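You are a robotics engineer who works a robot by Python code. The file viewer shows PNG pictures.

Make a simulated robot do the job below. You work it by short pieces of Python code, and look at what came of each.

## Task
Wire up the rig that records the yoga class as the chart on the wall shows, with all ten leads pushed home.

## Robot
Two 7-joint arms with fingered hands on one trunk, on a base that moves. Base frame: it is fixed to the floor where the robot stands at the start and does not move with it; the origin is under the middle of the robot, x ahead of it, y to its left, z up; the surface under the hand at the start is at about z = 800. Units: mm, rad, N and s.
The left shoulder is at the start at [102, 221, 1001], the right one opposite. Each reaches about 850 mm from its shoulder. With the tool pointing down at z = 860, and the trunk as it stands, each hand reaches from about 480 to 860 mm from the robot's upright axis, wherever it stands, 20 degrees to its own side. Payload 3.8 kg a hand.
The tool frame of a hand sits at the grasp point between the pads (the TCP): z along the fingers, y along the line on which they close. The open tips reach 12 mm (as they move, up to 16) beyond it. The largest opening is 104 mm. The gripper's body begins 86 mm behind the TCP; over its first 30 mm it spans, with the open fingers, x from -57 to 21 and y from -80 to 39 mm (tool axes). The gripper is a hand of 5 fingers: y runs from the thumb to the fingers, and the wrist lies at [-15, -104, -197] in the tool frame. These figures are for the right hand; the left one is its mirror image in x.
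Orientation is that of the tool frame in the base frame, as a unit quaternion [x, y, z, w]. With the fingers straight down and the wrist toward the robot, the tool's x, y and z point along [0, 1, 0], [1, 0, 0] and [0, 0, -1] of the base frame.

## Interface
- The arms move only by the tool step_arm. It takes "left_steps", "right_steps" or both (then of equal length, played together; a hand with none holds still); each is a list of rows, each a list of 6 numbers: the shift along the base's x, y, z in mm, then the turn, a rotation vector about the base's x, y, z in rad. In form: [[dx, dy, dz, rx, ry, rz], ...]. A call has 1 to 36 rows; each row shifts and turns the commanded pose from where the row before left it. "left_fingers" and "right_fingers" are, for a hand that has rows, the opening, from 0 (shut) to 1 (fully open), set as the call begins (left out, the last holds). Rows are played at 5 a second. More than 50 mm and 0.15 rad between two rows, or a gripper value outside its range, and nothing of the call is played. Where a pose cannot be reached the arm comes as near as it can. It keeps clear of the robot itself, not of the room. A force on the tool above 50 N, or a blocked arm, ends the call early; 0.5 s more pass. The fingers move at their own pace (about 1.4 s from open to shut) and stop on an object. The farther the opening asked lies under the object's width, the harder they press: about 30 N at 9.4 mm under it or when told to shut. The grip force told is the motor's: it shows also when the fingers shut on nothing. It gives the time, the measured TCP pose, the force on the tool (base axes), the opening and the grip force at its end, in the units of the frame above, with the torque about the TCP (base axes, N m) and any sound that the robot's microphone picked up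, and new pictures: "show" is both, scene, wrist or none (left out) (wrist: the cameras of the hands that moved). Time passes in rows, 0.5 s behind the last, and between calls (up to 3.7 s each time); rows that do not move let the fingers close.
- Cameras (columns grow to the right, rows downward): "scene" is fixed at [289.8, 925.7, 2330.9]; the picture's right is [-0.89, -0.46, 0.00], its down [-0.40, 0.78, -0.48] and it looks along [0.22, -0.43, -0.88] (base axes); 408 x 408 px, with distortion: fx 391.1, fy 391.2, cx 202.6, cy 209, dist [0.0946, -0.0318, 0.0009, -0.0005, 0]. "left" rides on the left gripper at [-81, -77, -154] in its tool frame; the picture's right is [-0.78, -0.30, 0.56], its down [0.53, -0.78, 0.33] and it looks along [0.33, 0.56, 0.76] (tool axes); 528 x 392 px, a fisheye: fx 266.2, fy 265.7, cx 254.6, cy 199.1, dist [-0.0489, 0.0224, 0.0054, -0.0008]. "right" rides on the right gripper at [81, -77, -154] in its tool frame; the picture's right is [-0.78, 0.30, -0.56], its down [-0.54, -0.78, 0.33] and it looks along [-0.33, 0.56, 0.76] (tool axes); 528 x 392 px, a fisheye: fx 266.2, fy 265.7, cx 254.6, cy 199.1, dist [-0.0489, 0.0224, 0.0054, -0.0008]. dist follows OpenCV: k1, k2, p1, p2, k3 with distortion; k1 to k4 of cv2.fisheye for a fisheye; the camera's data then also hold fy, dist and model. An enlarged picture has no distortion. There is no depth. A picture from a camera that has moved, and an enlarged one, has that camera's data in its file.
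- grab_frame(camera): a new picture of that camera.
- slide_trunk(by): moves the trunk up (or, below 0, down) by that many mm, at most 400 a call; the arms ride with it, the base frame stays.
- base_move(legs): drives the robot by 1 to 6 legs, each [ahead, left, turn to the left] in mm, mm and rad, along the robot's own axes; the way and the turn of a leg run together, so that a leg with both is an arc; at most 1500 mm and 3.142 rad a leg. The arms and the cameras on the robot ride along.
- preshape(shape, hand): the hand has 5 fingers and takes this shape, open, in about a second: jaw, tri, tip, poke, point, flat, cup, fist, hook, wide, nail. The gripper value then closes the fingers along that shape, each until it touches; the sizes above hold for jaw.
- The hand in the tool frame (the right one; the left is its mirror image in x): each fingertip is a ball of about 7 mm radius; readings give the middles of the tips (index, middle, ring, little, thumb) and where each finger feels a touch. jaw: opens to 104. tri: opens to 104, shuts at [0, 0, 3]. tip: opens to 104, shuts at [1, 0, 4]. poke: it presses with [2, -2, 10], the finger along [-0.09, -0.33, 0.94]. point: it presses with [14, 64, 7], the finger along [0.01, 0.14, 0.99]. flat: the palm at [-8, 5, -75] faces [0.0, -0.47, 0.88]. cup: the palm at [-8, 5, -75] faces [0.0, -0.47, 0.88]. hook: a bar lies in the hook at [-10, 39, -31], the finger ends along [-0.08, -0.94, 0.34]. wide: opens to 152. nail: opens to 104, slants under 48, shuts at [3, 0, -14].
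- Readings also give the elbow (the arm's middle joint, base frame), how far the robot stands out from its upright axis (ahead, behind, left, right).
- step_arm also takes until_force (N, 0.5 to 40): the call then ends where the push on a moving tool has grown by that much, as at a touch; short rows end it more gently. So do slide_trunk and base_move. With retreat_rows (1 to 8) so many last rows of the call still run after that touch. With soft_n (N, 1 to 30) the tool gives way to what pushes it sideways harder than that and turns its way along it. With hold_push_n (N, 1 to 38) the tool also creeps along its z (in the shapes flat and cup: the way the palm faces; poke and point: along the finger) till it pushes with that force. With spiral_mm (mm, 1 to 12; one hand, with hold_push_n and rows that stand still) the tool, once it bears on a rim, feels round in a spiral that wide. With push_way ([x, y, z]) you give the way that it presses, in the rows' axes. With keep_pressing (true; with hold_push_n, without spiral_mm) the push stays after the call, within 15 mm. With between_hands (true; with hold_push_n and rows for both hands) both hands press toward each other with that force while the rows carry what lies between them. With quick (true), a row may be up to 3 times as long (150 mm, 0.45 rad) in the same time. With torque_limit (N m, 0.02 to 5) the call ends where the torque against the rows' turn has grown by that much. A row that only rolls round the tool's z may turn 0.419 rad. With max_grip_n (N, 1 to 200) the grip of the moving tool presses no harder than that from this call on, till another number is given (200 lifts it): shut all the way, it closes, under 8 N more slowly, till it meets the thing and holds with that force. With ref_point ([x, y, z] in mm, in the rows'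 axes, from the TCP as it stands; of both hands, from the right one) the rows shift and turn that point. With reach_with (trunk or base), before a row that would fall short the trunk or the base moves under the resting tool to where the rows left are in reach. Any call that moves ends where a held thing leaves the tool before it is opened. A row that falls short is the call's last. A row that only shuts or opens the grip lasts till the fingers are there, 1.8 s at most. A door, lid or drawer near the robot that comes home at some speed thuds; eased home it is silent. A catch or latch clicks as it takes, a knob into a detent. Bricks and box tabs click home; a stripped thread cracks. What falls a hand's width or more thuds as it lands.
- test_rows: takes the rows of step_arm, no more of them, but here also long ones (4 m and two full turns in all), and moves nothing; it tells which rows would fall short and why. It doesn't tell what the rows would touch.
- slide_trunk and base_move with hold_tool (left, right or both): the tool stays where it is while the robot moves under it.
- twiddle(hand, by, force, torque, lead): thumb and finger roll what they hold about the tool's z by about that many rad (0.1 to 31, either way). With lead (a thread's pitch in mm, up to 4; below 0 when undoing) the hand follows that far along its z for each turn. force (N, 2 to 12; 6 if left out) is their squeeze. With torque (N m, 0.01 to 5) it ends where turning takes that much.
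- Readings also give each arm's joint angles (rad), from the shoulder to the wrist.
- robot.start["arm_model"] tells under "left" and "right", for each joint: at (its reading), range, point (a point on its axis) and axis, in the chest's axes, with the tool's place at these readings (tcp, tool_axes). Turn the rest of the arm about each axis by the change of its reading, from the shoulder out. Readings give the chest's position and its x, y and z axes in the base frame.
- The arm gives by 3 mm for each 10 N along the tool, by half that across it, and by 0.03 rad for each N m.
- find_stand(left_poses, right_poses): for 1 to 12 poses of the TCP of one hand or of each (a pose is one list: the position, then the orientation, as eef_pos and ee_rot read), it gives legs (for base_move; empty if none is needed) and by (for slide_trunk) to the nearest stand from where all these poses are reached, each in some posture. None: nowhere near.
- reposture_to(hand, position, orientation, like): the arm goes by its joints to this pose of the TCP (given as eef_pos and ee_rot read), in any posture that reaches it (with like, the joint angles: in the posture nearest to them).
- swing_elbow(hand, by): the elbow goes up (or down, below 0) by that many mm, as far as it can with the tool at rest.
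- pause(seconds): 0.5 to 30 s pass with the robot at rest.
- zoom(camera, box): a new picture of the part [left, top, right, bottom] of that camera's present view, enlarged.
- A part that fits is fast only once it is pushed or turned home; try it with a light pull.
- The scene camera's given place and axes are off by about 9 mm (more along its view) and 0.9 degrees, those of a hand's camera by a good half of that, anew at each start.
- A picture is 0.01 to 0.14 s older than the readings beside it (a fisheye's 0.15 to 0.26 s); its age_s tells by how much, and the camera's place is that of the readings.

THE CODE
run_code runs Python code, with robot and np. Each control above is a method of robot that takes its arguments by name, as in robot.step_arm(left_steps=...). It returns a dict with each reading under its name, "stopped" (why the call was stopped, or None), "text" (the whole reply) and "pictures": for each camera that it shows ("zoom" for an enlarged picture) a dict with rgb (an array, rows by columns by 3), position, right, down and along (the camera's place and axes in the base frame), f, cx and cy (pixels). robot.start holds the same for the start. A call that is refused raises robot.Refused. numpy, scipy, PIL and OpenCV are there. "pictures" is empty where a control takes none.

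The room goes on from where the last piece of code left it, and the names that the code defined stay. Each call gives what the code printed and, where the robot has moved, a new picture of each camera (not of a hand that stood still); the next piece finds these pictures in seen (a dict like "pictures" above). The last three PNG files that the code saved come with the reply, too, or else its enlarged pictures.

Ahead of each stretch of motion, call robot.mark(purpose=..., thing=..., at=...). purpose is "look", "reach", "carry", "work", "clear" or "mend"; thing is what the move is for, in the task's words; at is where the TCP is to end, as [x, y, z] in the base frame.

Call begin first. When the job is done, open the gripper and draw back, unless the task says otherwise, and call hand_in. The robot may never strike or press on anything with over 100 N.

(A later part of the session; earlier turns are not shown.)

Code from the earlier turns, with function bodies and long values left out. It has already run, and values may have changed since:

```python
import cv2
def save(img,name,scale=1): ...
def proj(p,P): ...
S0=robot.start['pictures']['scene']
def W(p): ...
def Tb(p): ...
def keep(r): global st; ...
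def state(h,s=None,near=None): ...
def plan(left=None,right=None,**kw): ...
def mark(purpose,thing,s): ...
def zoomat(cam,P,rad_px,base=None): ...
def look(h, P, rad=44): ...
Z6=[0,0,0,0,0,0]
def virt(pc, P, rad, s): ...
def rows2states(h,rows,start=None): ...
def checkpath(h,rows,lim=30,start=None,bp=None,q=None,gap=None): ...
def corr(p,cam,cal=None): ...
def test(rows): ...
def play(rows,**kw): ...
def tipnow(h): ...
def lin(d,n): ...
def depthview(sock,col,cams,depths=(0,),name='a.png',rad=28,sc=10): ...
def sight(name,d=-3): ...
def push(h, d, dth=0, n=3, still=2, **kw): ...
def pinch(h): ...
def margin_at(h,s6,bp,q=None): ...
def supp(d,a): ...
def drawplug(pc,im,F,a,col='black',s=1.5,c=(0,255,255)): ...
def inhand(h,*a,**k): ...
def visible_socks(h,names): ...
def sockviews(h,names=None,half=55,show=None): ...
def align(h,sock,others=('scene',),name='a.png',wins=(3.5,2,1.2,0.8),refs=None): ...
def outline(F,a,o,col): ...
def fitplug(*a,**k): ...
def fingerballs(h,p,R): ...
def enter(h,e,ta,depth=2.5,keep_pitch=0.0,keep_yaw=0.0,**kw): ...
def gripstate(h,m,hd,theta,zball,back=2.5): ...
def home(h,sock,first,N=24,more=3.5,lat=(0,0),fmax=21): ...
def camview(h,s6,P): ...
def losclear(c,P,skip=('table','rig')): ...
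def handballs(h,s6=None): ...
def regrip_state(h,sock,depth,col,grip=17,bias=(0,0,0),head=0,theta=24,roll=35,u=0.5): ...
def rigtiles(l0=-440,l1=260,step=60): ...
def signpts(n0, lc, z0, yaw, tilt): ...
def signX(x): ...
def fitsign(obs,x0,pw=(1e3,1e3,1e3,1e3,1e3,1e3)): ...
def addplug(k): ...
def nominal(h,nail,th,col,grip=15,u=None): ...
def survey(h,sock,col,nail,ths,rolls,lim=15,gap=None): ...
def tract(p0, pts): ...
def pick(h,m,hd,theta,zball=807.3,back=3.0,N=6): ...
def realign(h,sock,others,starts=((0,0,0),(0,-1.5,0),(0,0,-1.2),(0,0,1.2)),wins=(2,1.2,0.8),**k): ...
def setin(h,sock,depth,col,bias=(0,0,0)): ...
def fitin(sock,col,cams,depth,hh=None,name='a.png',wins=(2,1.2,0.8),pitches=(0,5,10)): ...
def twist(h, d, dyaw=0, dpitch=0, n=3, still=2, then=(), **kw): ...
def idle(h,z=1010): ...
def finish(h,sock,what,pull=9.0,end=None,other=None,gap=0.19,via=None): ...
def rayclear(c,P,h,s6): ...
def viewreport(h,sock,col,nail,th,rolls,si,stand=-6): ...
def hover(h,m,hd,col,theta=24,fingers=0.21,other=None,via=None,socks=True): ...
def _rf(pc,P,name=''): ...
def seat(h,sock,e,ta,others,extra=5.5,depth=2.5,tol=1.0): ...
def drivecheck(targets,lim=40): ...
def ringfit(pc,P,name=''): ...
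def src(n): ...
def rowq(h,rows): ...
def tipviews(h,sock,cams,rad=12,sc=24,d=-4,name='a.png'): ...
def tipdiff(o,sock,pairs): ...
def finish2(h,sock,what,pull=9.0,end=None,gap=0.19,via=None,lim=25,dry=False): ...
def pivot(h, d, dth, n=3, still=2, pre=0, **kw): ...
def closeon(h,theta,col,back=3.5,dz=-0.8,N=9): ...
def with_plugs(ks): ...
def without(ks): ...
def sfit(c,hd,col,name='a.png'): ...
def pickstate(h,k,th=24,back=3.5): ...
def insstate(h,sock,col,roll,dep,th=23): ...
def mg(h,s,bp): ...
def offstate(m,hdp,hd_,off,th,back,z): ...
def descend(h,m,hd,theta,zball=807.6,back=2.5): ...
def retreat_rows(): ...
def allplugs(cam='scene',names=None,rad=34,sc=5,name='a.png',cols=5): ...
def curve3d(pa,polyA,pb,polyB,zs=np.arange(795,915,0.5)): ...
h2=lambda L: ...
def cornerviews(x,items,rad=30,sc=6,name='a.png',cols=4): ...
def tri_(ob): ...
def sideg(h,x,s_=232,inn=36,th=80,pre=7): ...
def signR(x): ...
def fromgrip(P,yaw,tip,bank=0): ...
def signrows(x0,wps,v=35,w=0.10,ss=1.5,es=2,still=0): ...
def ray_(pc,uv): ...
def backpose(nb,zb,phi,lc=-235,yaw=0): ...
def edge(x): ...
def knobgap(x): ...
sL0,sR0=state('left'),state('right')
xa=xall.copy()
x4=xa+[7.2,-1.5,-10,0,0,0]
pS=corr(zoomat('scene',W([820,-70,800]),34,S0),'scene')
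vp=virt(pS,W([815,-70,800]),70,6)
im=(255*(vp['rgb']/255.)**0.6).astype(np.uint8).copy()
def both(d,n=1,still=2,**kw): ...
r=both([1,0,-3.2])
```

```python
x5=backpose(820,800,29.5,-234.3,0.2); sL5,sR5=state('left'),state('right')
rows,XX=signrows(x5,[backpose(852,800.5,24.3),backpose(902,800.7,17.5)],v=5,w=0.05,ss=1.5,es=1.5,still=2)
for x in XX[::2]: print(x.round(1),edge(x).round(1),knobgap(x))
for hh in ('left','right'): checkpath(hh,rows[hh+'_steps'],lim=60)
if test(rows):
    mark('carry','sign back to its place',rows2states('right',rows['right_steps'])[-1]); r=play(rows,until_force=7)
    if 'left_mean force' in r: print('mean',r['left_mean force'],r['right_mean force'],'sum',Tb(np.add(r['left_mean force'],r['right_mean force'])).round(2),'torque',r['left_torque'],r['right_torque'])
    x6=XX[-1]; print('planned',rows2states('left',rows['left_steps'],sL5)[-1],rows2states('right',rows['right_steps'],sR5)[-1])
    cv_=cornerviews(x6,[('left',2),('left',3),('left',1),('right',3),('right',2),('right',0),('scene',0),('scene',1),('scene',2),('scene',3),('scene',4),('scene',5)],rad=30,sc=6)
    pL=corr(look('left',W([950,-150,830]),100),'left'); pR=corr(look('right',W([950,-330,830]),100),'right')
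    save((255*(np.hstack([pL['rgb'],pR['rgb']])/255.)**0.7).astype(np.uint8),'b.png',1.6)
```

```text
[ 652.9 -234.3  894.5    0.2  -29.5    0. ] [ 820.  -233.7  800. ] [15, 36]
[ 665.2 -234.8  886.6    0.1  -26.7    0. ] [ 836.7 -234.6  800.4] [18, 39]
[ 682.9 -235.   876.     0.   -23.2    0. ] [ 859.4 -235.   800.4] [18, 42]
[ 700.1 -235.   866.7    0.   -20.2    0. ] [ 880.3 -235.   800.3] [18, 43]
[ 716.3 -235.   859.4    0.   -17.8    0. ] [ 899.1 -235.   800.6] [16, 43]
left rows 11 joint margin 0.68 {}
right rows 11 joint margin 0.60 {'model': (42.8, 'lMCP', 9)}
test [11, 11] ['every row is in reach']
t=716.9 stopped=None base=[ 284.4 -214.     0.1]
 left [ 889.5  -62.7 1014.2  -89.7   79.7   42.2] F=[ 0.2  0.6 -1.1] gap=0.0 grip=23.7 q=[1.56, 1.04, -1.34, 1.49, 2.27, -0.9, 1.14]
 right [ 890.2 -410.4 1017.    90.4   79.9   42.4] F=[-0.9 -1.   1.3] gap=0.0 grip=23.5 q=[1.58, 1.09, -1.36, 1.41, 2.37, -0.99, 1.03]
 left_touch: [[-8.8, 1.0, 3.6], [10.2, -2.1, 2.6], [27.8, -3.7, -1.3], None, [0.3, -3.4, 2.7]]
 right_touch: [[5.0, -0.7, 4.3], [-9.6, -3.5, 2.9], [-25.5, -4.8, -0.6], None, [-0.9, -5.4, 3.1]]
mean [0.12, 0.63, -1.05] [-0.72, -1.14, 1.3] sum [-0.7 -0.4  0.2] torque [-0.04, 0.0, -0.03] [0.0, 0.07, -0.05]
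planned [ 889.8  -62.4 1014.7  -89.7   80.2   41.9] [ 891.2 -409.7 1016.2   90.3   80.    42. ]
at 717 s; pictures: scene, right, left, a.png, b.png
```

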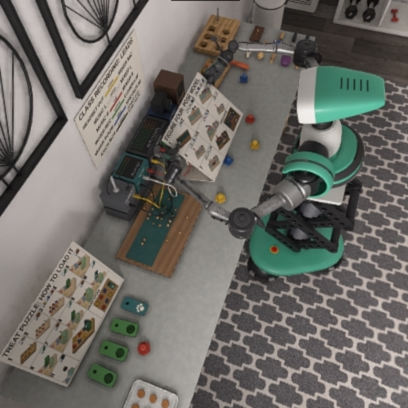

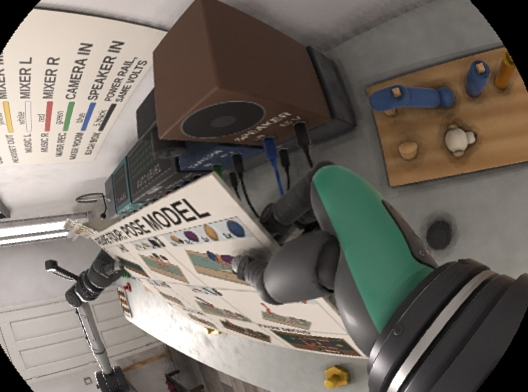

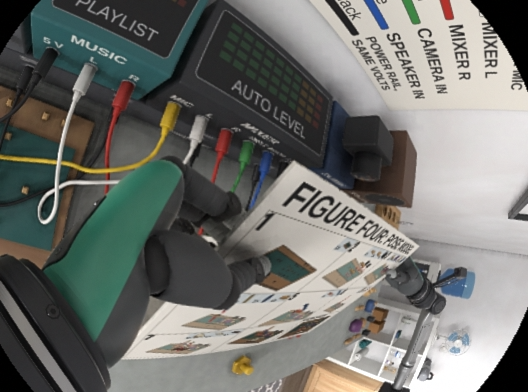

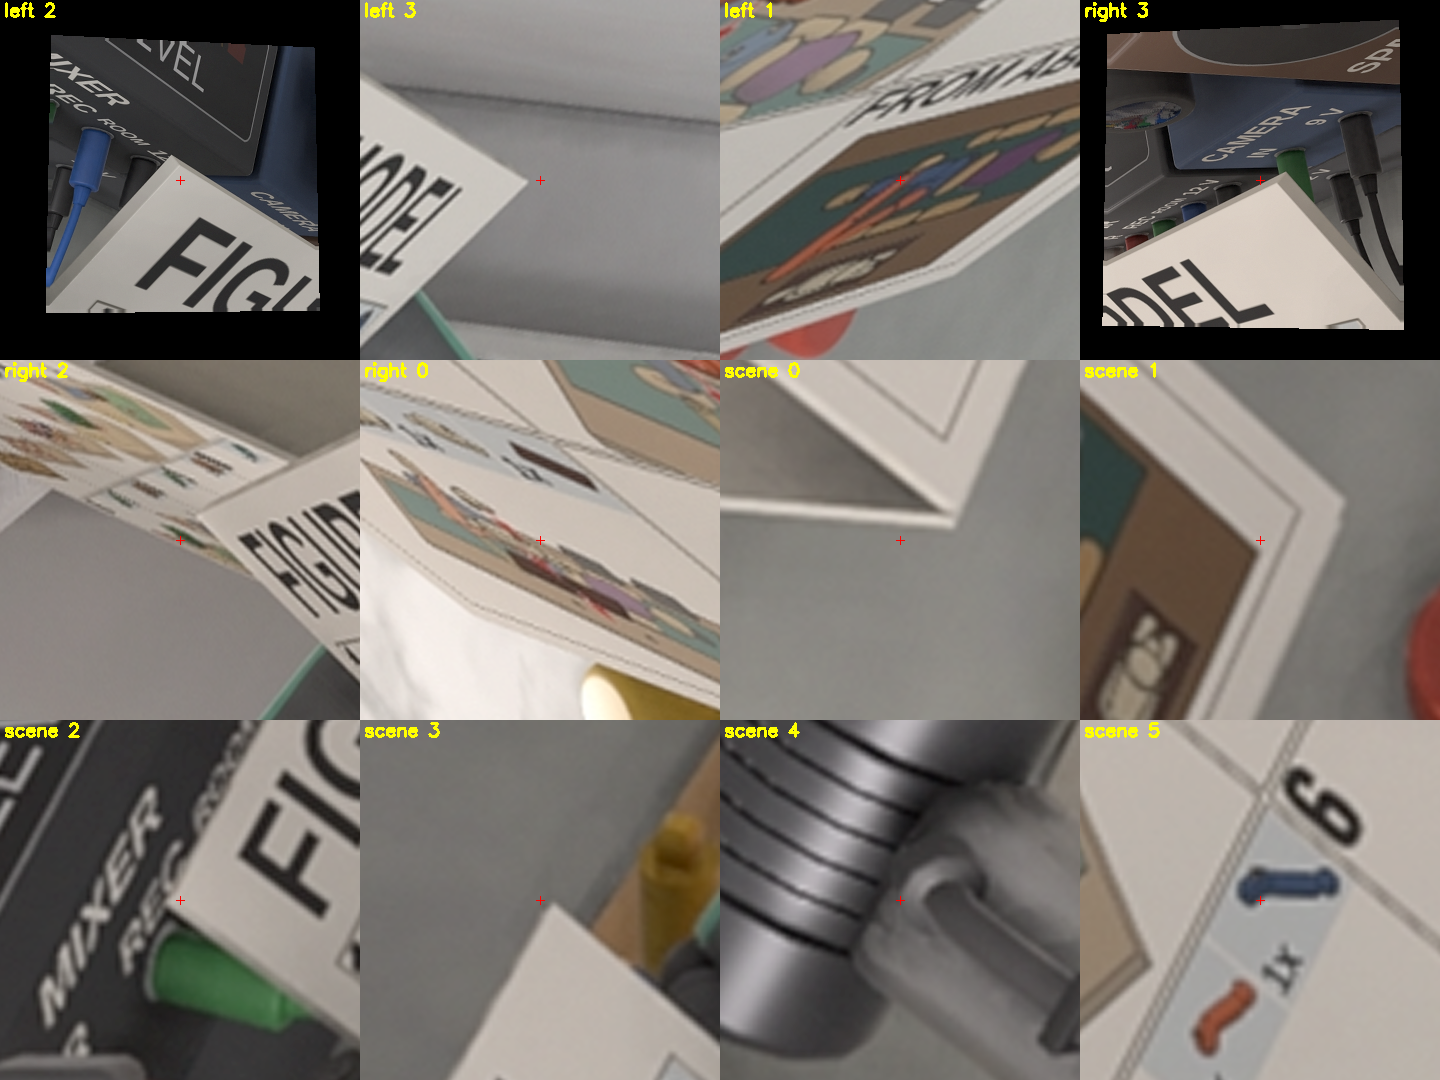

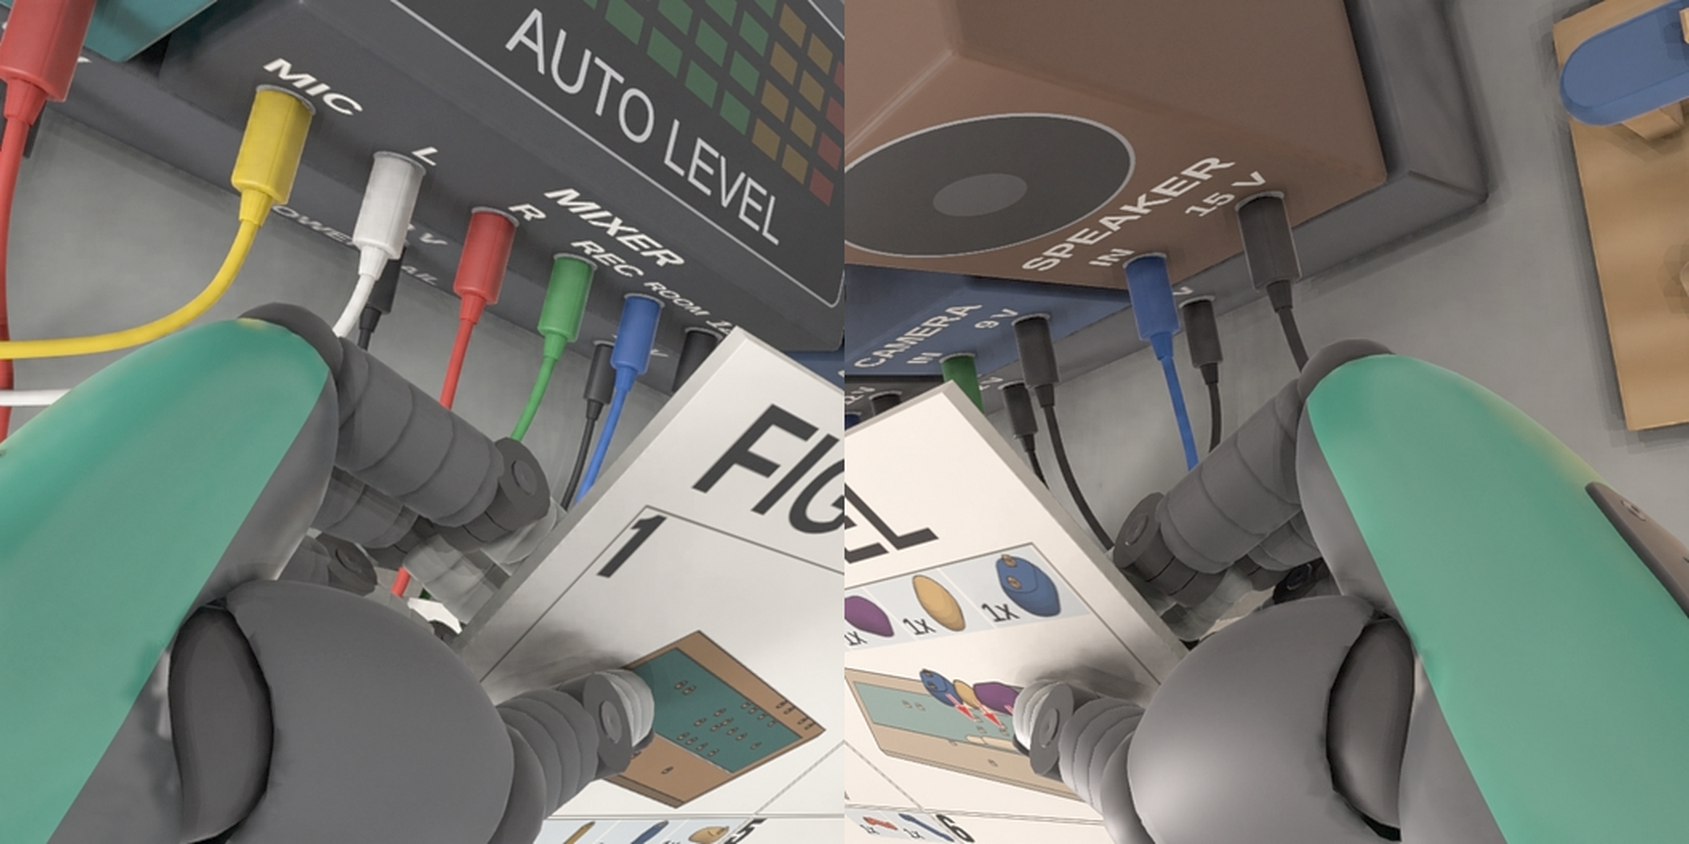

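```python
px=[(177,166),(168,183),(241,277),(196,181),(203,153),(106,254),(241,150),(265,141),(171,183),(194,182)]
obs=[(vp,i,np.array(p,float)) for (vp,i),p in zip(cv_,px)]
xh=fitsign(obs[:6],x6); xall=fitsign(obs,x6)
print(edge(xh),edge(xall),knobgap(xall))
pS=corr(zoomat('scene',W([760,-160,830]),40,S0),'scene'); save((255*(pS['rgb']/255.)**0.6).astype(np.uint8),'a.png',2.2)
```

```text
sign [ 707.1 -234.5  872.4   -0.6  -21.5   -0.1] res [ 0.4 -1.2  0.4 -0.7 -1.5  1.6 -0.3 -0.8 -1.7 -0.2  2.4  0.9]
[[ 709.7  -24.5  873.5]
 [ 705.5 -444.5  874.1]
 [ 945.1  -26.6 1062.8]
 [ 941.  -446.6 1063.4]
 [ 888.5  -26.4  803.5]
 [ 884.3 -446.4  804.1]]
sign [ 706.7 -235.1  872.3   -0.6  -21.5   -0.1] res [ 0.3 -0.6  0.5 -0.3 -1.2  1.8 -0.1 -0.5 -1.4  0.3  3.   1.4 -0.5  0.5  0.3  0.5 -0.9 -1.1 -1.4 -0.2]
[[ 709.2  -25.1  873.3]
 [ 705.2 -445.   874.2]
 [ 944.6  -26.9 1062.6]
 [ 940.6 -446.9 1063.5]
 [ 888.   -26.9  803.3]
 [ 884.  -446.9  804.2]]
[ 885.7 -236.4  801.9] [ 885.3 -236.9  801.9] [25, 49]
at 717 s; pictures: a.png
```

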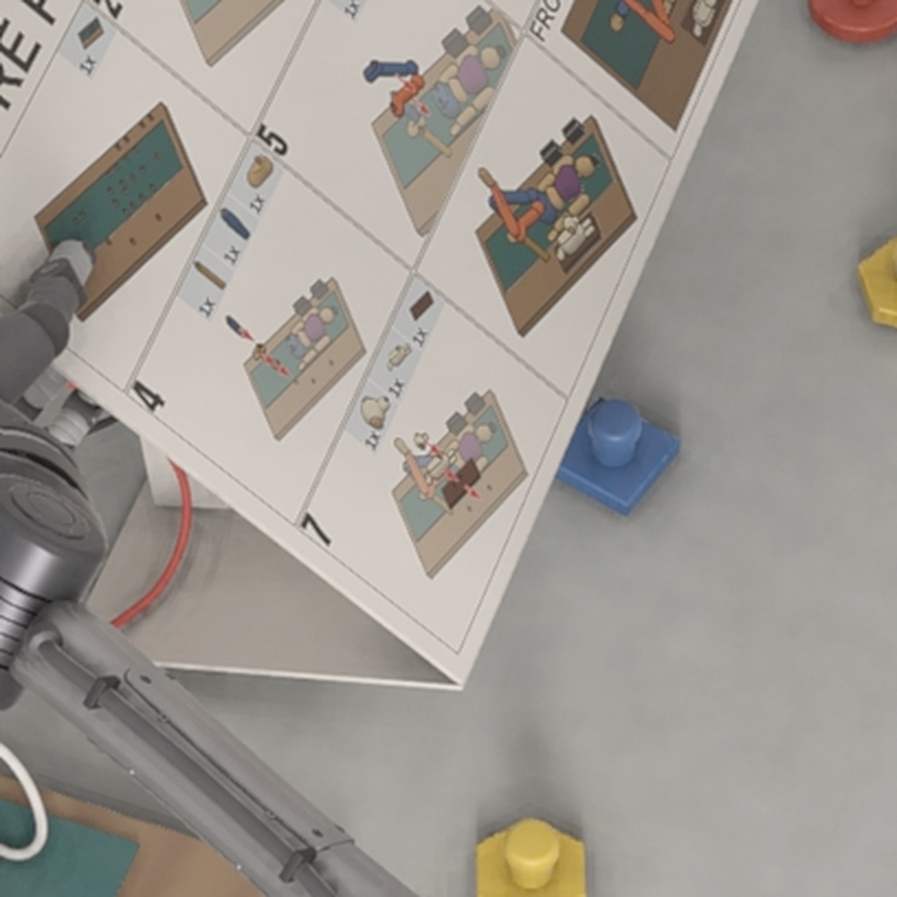

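```python
x6=xall.copy(); z0e=edge(x6)[2]; sL5,sR5=state('left'),state('right')
rows,XX=signrows(x6,[backpose(922,z0e+1.5,15,-235.5),backpose(958,z0e+2.5,7.5,-235)],v=5,w=0.04,ss=1.5,es=1.5,still=2)
for x in XX[::2]: print(x.round(1),edge(x).round(1),knobgap(x))
for hh in ('left','right'): checkpath(hh,rows[hh+'_steps'],lim=60)
if test(rows):
    mark('carry','sign back to its place',rows2states('right',rows['right_steps'])[-1]); r=play(rows,until_force=6)
    if 'left_mean force' in r: print('mean',r['left_mean force'],r['right_mean force'],'sum',Tb(np.add(r['left_mean force'],r['right_mean force'])).round(2),'torque',r['left_torque'],r['right_torque'])
    x7=XX[-1]
    cv_=cornerviews(x7,[('left',2),('left',3),('left',1),('right',3),('right',2),('right',0),('scene',0),('scene',1),('scene',2),('scene',3),('scene',4),('scene',5)],rad=30,sc=6)
    pL=corr(look('left',W([970,-150,850]),100),'left'); pR=corr(look('right',W([970,-330,850]),100),'right')
    save((255*(np.hstack([pL['rgb'],pR['rgb']])/255.)**0.7).astype(np.uint8),'b.png',1.6)
```

```text
[ 706.7 -235.1  872.3   -0.6  -21.5   -0.1] [ 885.3 -236.9  801.9] [25, 49]
[ 719.9 -235.4  864.    -0.2  -18.7   -0.1] [ 901.7 -236.2  802.4] [22, 48]
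[ 738.5 -235.5  851.7    0.   -14.5    0. ] [ 924.4 -235.5  803.5] [29, 42]
[ 756.3 -235.1  838.6    0.   -10.3    0. ] [ 945.2 -235.1  804.2] [45, 40]
[ 767.6 -235.   829.4    0.    -7.5    0. ] [ 958.  -235.   804.4] [57, 44]
left rows 10 joint margin 0.72 {}
right rows 10 joint margin 0.63 {'speaker': (56.1, 'iPIP', 8), 'model': (39.0, 'lMCP', 8)}
test [10, 10] ['every row is in reach']
t=719.1 stopped=None base=[ 284.4 -214.     0.1]
 left [ 908.1  -61.5 1011.2  -89.2   80.    28. ] F=[-0.3 -0.4 -1.8] gap=0.0 grip=24.4 q=[1.46, 1.04, -1.26, 1.5, 2.28, -0.74, 0.91]
 right [ 913.5 -409.9 1012.9   90.8   79.9   28.2] F=[ 0.3 -0.4 -1.7] gap=0.0 grip=24.6 q=[1.48, 1.06, -1.28, 1.38, 2.4, -0.85, 0.76]
 left_touch: [[-7.2, 1.2, 2.6], [10.2, -2.1, 2.8], [26.4, -5.3, -1.0], None, [0.5, -3.2, 3.5]]
 right_touch: [[6.0, -0.1, 4.5], [-9.2, -2.1, 3.5], [-26.3, -4.5, 0.1], None, [-1.6, -3.6, 2.4]]
mean [-0.29, -0.4, -1.8] [0.34, -0.38, -1.73] sum [-0.1 -0.8 -3.5] torque [0.0, -0.09, 0.01] [-0.01, 0.05, -0.02]
at 719 s; pictures: scene, right, left, a.png, b.png
```

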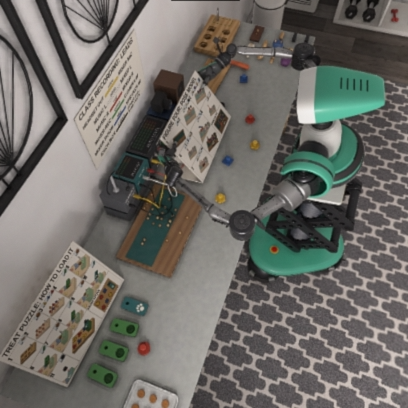

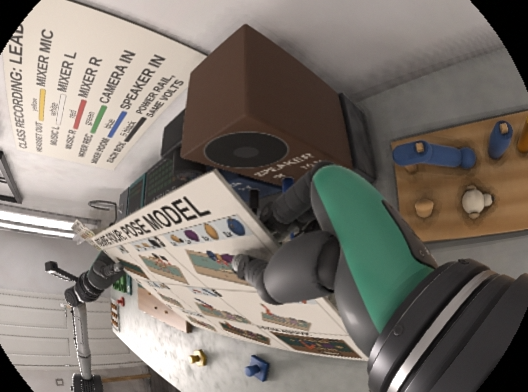

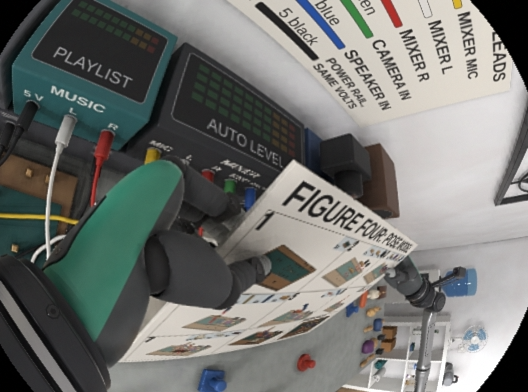

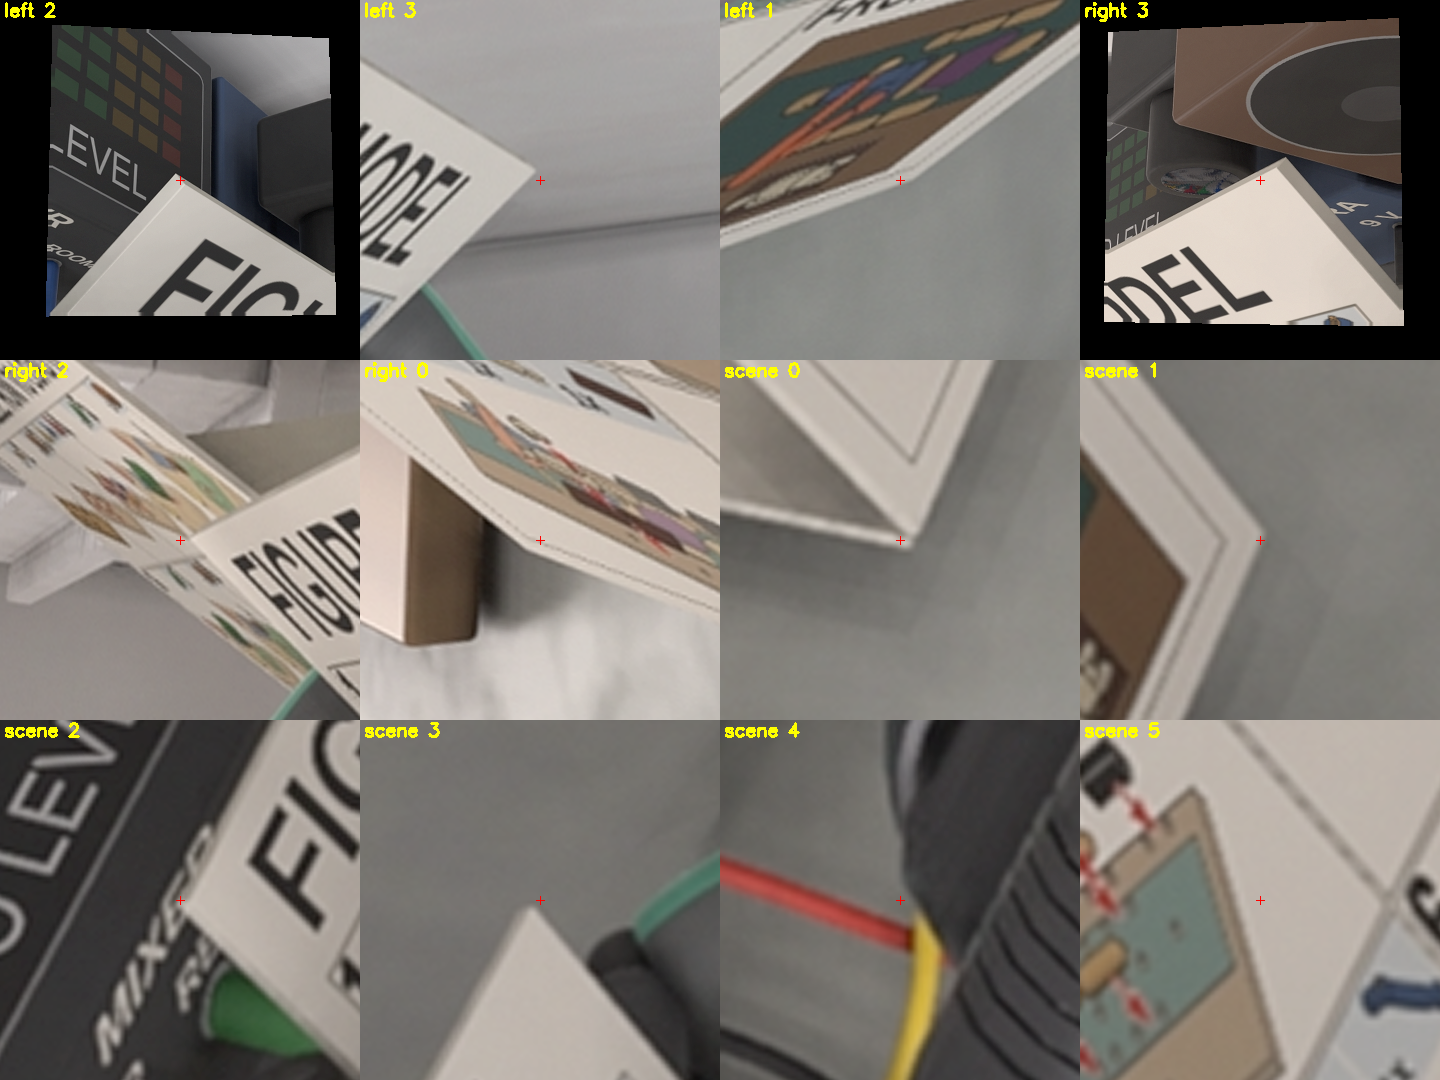

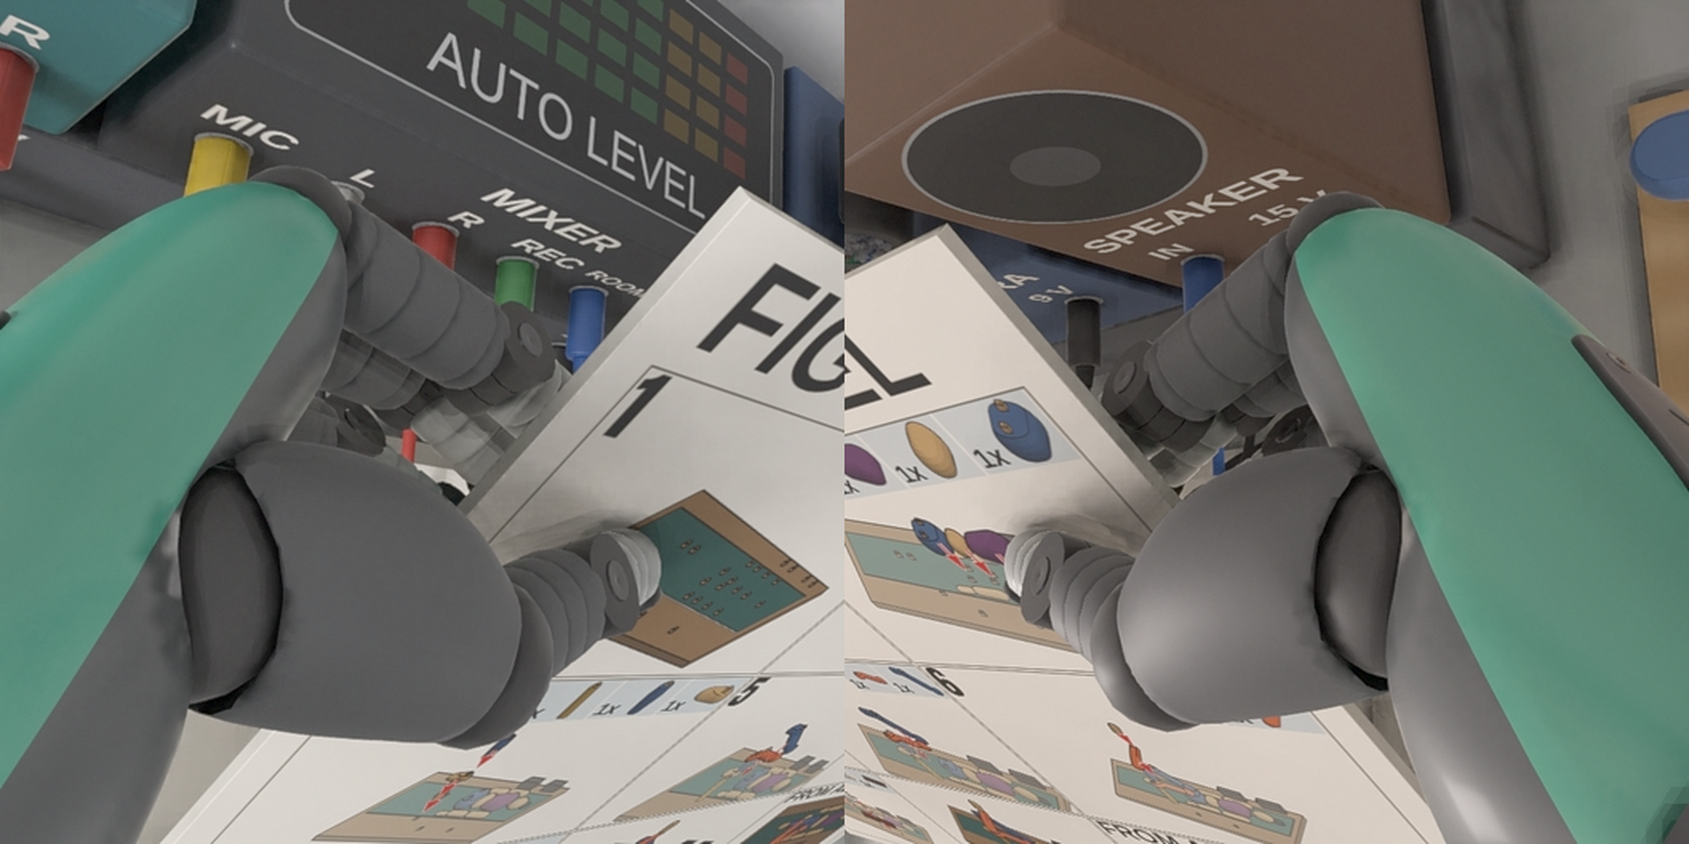

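```python
px=[(177,183),(174,174),(181,179),(201,168),(195,181),(167,190),(199,177),(185,176),(189,187),(173,186)]
obs=[(vp,i,np.array(p,float)) for (vp,i),p in zip(cv_,px)]
xh=fitsign(obs[:6],x7); xall=fitsign(obs,x7); print(edge(xall))
x7=xall.copy()
rows,XX=signrows(x7,[backpose(960,802.2,4.5,-235),backpose(961,801.3,0.0,-235)],v=6,w=0.03,ss=1.5,es=2.5,still=2)
for x in XX: print(x.round(1),edge(x).round(1))
if abs(x7[4]+7.5)<2.5 and test(rows):
    mark('carry','sign back to its place',rows2states('right',rows['right_steps'])[-1]); r=play(rows,until_force=8)
    if 'left_mean force' in r: print('mean',r['left_mean force'],r['right_mean force'],'sum',Tb(np.add(r['left_mean force'],r['right_mean force'])).round(2),'torque',r['left_torque'],r['right_torque'])
    x8=XX[-1]
    cv_=cornerviews(x8,[('left',2),('left',3),('left',1),('right',3),('right',2),('right',0),('scene',0),('scene',1),('scene',2),('scene',3),('scene',4),('scene',5)],rad=30,sc=6)
```

```text
sign [ 766.3 -236.   829.8    0.2   -8.1    0.2] res [ 0.5 -0.4 -1.3 -0.4  0.   0.6 -0.9  0.4 -1.4 -0.7  1.7  0.5]
[[ 765.9  -26.   832. ]
 [ 767.2 -446.   830.5]
 [ 950.9  -26.2 1070.8]
 [ 952.2 -446.2 1069.3]
 [ 956.   -25.3  805.4]
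 [ 957.3 -445.3  804. ]]
sign [ 766.  -236.   829.6    0.3   -8.1    0.2] res [ 0.   0.1 -1.3 -0.5  0.   0.6 -1.1  0.5 -1.2 -0.   1.9  1.1 -0.4 -0.   0.1  0.4 -1.  -1.  -0.2 -0.2]
[[ 765.3  -26.   831.7]
 [ 767.2 -446.   830.5]
 [ 950.3  -25.8 1070.5]
 [ 952.2 -445.8 1069.4]
 [ 955.4  -25.1  805.1]
 [ 957.4 -445.1  804. ]]
[ 956.1 -235.1  802.6]
[ 766.  -236.   829.6    0.3   -8.1    0.2] [ 956.1 -235.1  802.6]
[ 766.5 -235.8  827.8    0.2   -7.6    0.1] [ 956.9 -235.1  802.5]
[ 767.8 -235.2  822.2    0.1   -5.9    0. ] [ 958.8 -235.   802.4]
[ 768.7 -235.   816.7    0.    -4.3    0. ] [ 960.1 -235.   802.2]
[ 769.1 -235.   811.2    0.    -2.8    0. ] [ 960.9 -235.   801.9]
[ 769.2 -235.   805.7    0.    -1.2    0. ] [ 961.2 -235.   801.6]
[ 769.1 -235.   802.4    0.    -0.3    0. ] [ 961.1 -235.   801.4]
[ 769.  -235.   801.3    0.    -0.     0. ] [ 961.  -235.   801.3]
test [9, 9] ['every row is in reach']
t=721.3 stopped=None base=[ 284.4 -214.     0.1]
 left [ 885.7  -58.9 1001.   -89.6   80.3   19.9] F=[-0.7  2.2 -1.6] gap=0.0 grip=24.2 q=[1.33, 1.12, -1.19, 1.63, 2.34, -0.6, 0.72]
 right [ 887.7 -408.5 1003.7   90.3   79.6   20.2] F=[ 0.5 -1.9  0.4] gap=0.0 grip=23.8 q=[1.36, 1.17, -1.22, 1.56, 2.45, -0.7, 0.6]
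 left_touch: [[-6.2, 1.7, 4.7], [8.5, -2.1, 3.1], [25.7, -5.1, -1.3], None, [-0.3, -3.4, 2.9]]
 right_touch: [[6.3, -0.3, 3.3], [-8.6, -2.2, 3.0], [-25.7, -4.8, -0.2], None, [-1.4, -3.9, 2.1]]
mean [-0.96, 2.1, -1.61] [0.76, -1.83, 0.37] sum [-0.2  0.3 -1.2] torque [-0.05, -0.1, -0.02] [-0.04, 0.05, 0.0]
at 722 s; pictures: scene, right, left, a.png
```

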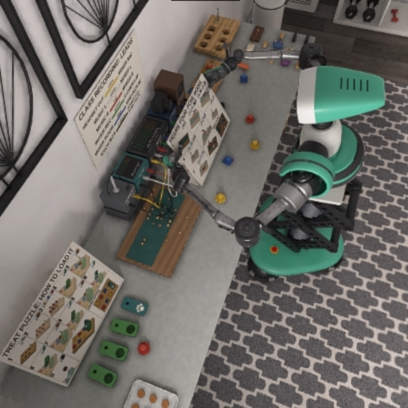

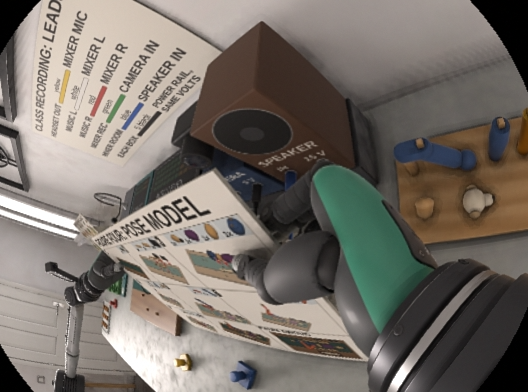

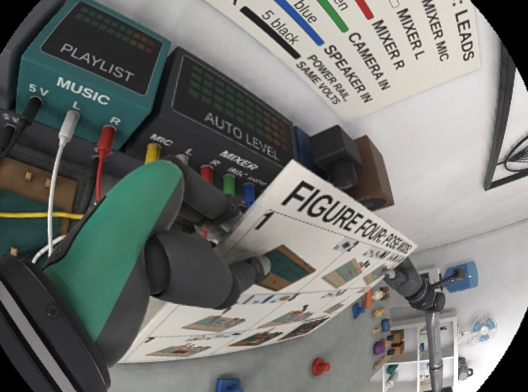

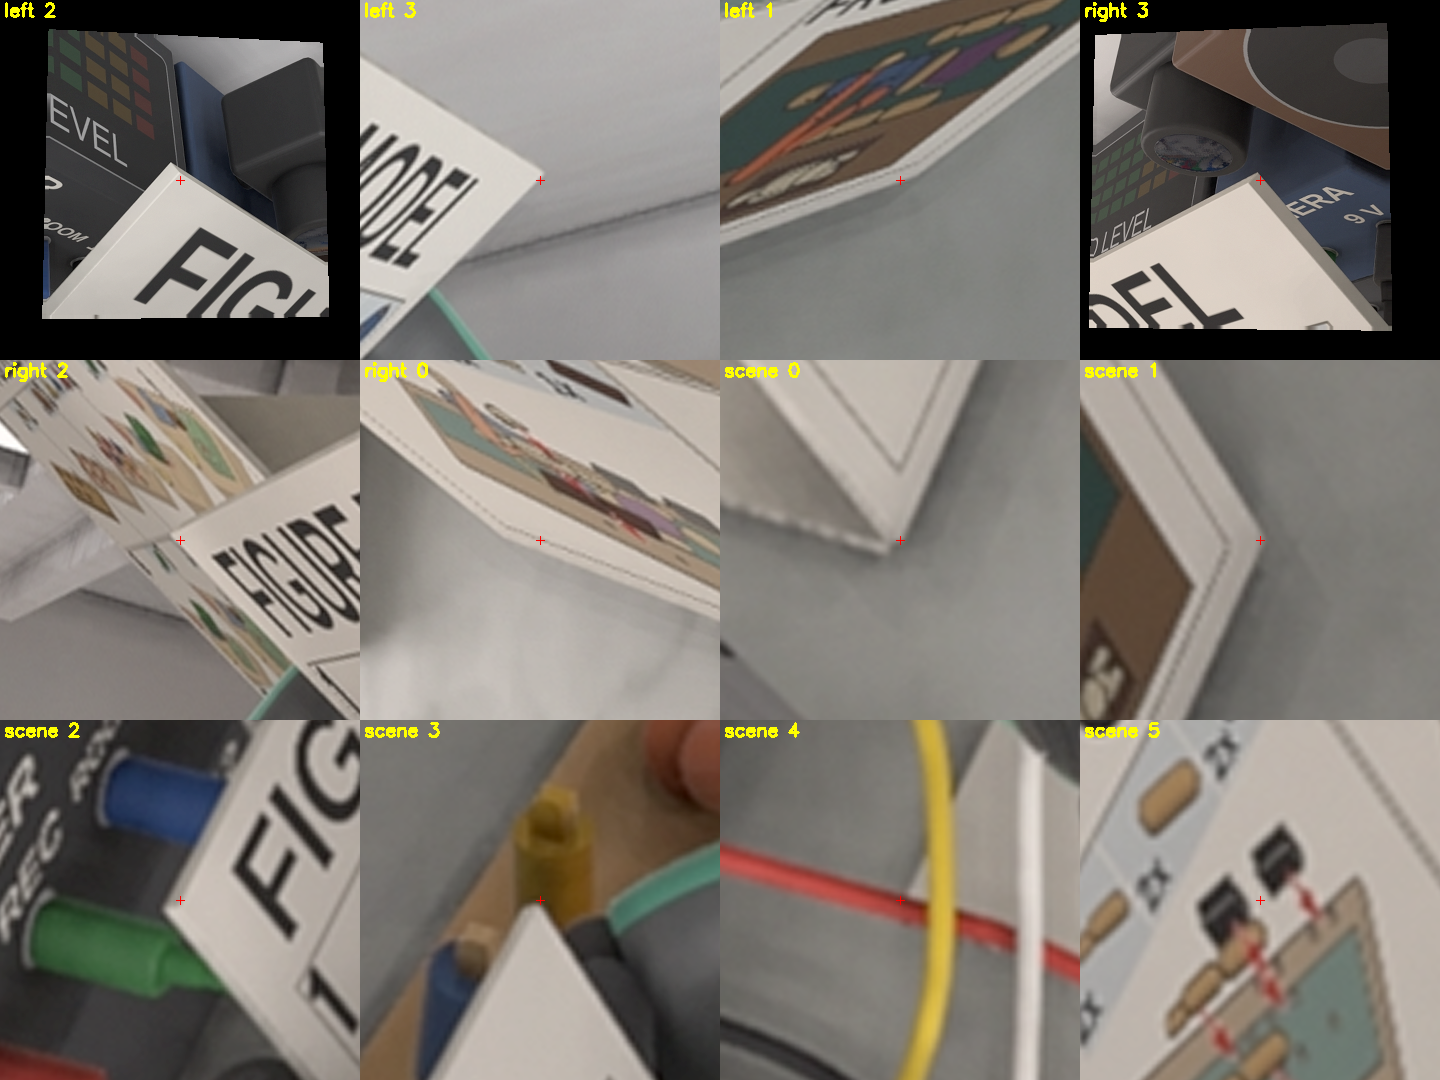

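```python
sL,sR=state('left'),state('right')
oL=sL+[-12,120,22,0,0,0]; oR=sR+[-12,-120,22,0,0,0]
rows=plan(left=[sL+[0,55,3,0,0,0],oL],right=[sR+[0,-55,3,0,0,0],oR],v=30); rows={k:[Z6]*2+v for k,v in rows.items()}
for hh in ('left','right'): checkpath(hh,rows[hh+'_steps'],gap=47,lim=60)
if test(rows):
    mark('clear','sign back in its place',oR); r=play(rows,left_fingers=0.45,right_fingers=0.45)
    cv_=cornerviews(x8,[('left',2),('left',3),('left',1),('right',3),('right',2),('right',0),('scene',0),('scene',1),('scene',2),('scene',3),('scene',4),('left',4)],rad=30,sc=6)
    pL=corr(look('left',W([970,-150,870]),80),'left'); pR=corr(look('right',W([970,-330,870]),80),'right')
    save((255*(np.hstack([pL['rgb'],pR['rgb']])/255.)**0.6).astype(np.uint8),'b.png',1.6)
```

```text
left rows 8 joint margin 0.55 {}
right rows 8 joint margin 0.52 {'model': (25.2, 'lPIP', 4)}
test [8, 8] ['every row is in reach']
t=725.2 stopped=None base=[ 284.4 -214.     0.1]
 left [ 875.3   61.1 1023.6  -89.4   80.2   20. ] F=[0.6 0.2 0.1] gap=46.0 grip=0.0 q=[1.25, 1.25, -1.03, 1.45, 2.51, -0.89, 0.52]
 right [ 875.7 -526.8 1024.6   90.3   79.6   20.2] F=[ 0.3 -0.  -0.3] gap=46.6 grip=0.0 q=[1.34, 1.26, -1.12, 1.32, 2.59, -1.01, 0.43]
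at 725 s; pictures: scene, right, left, a.png, b.png
```

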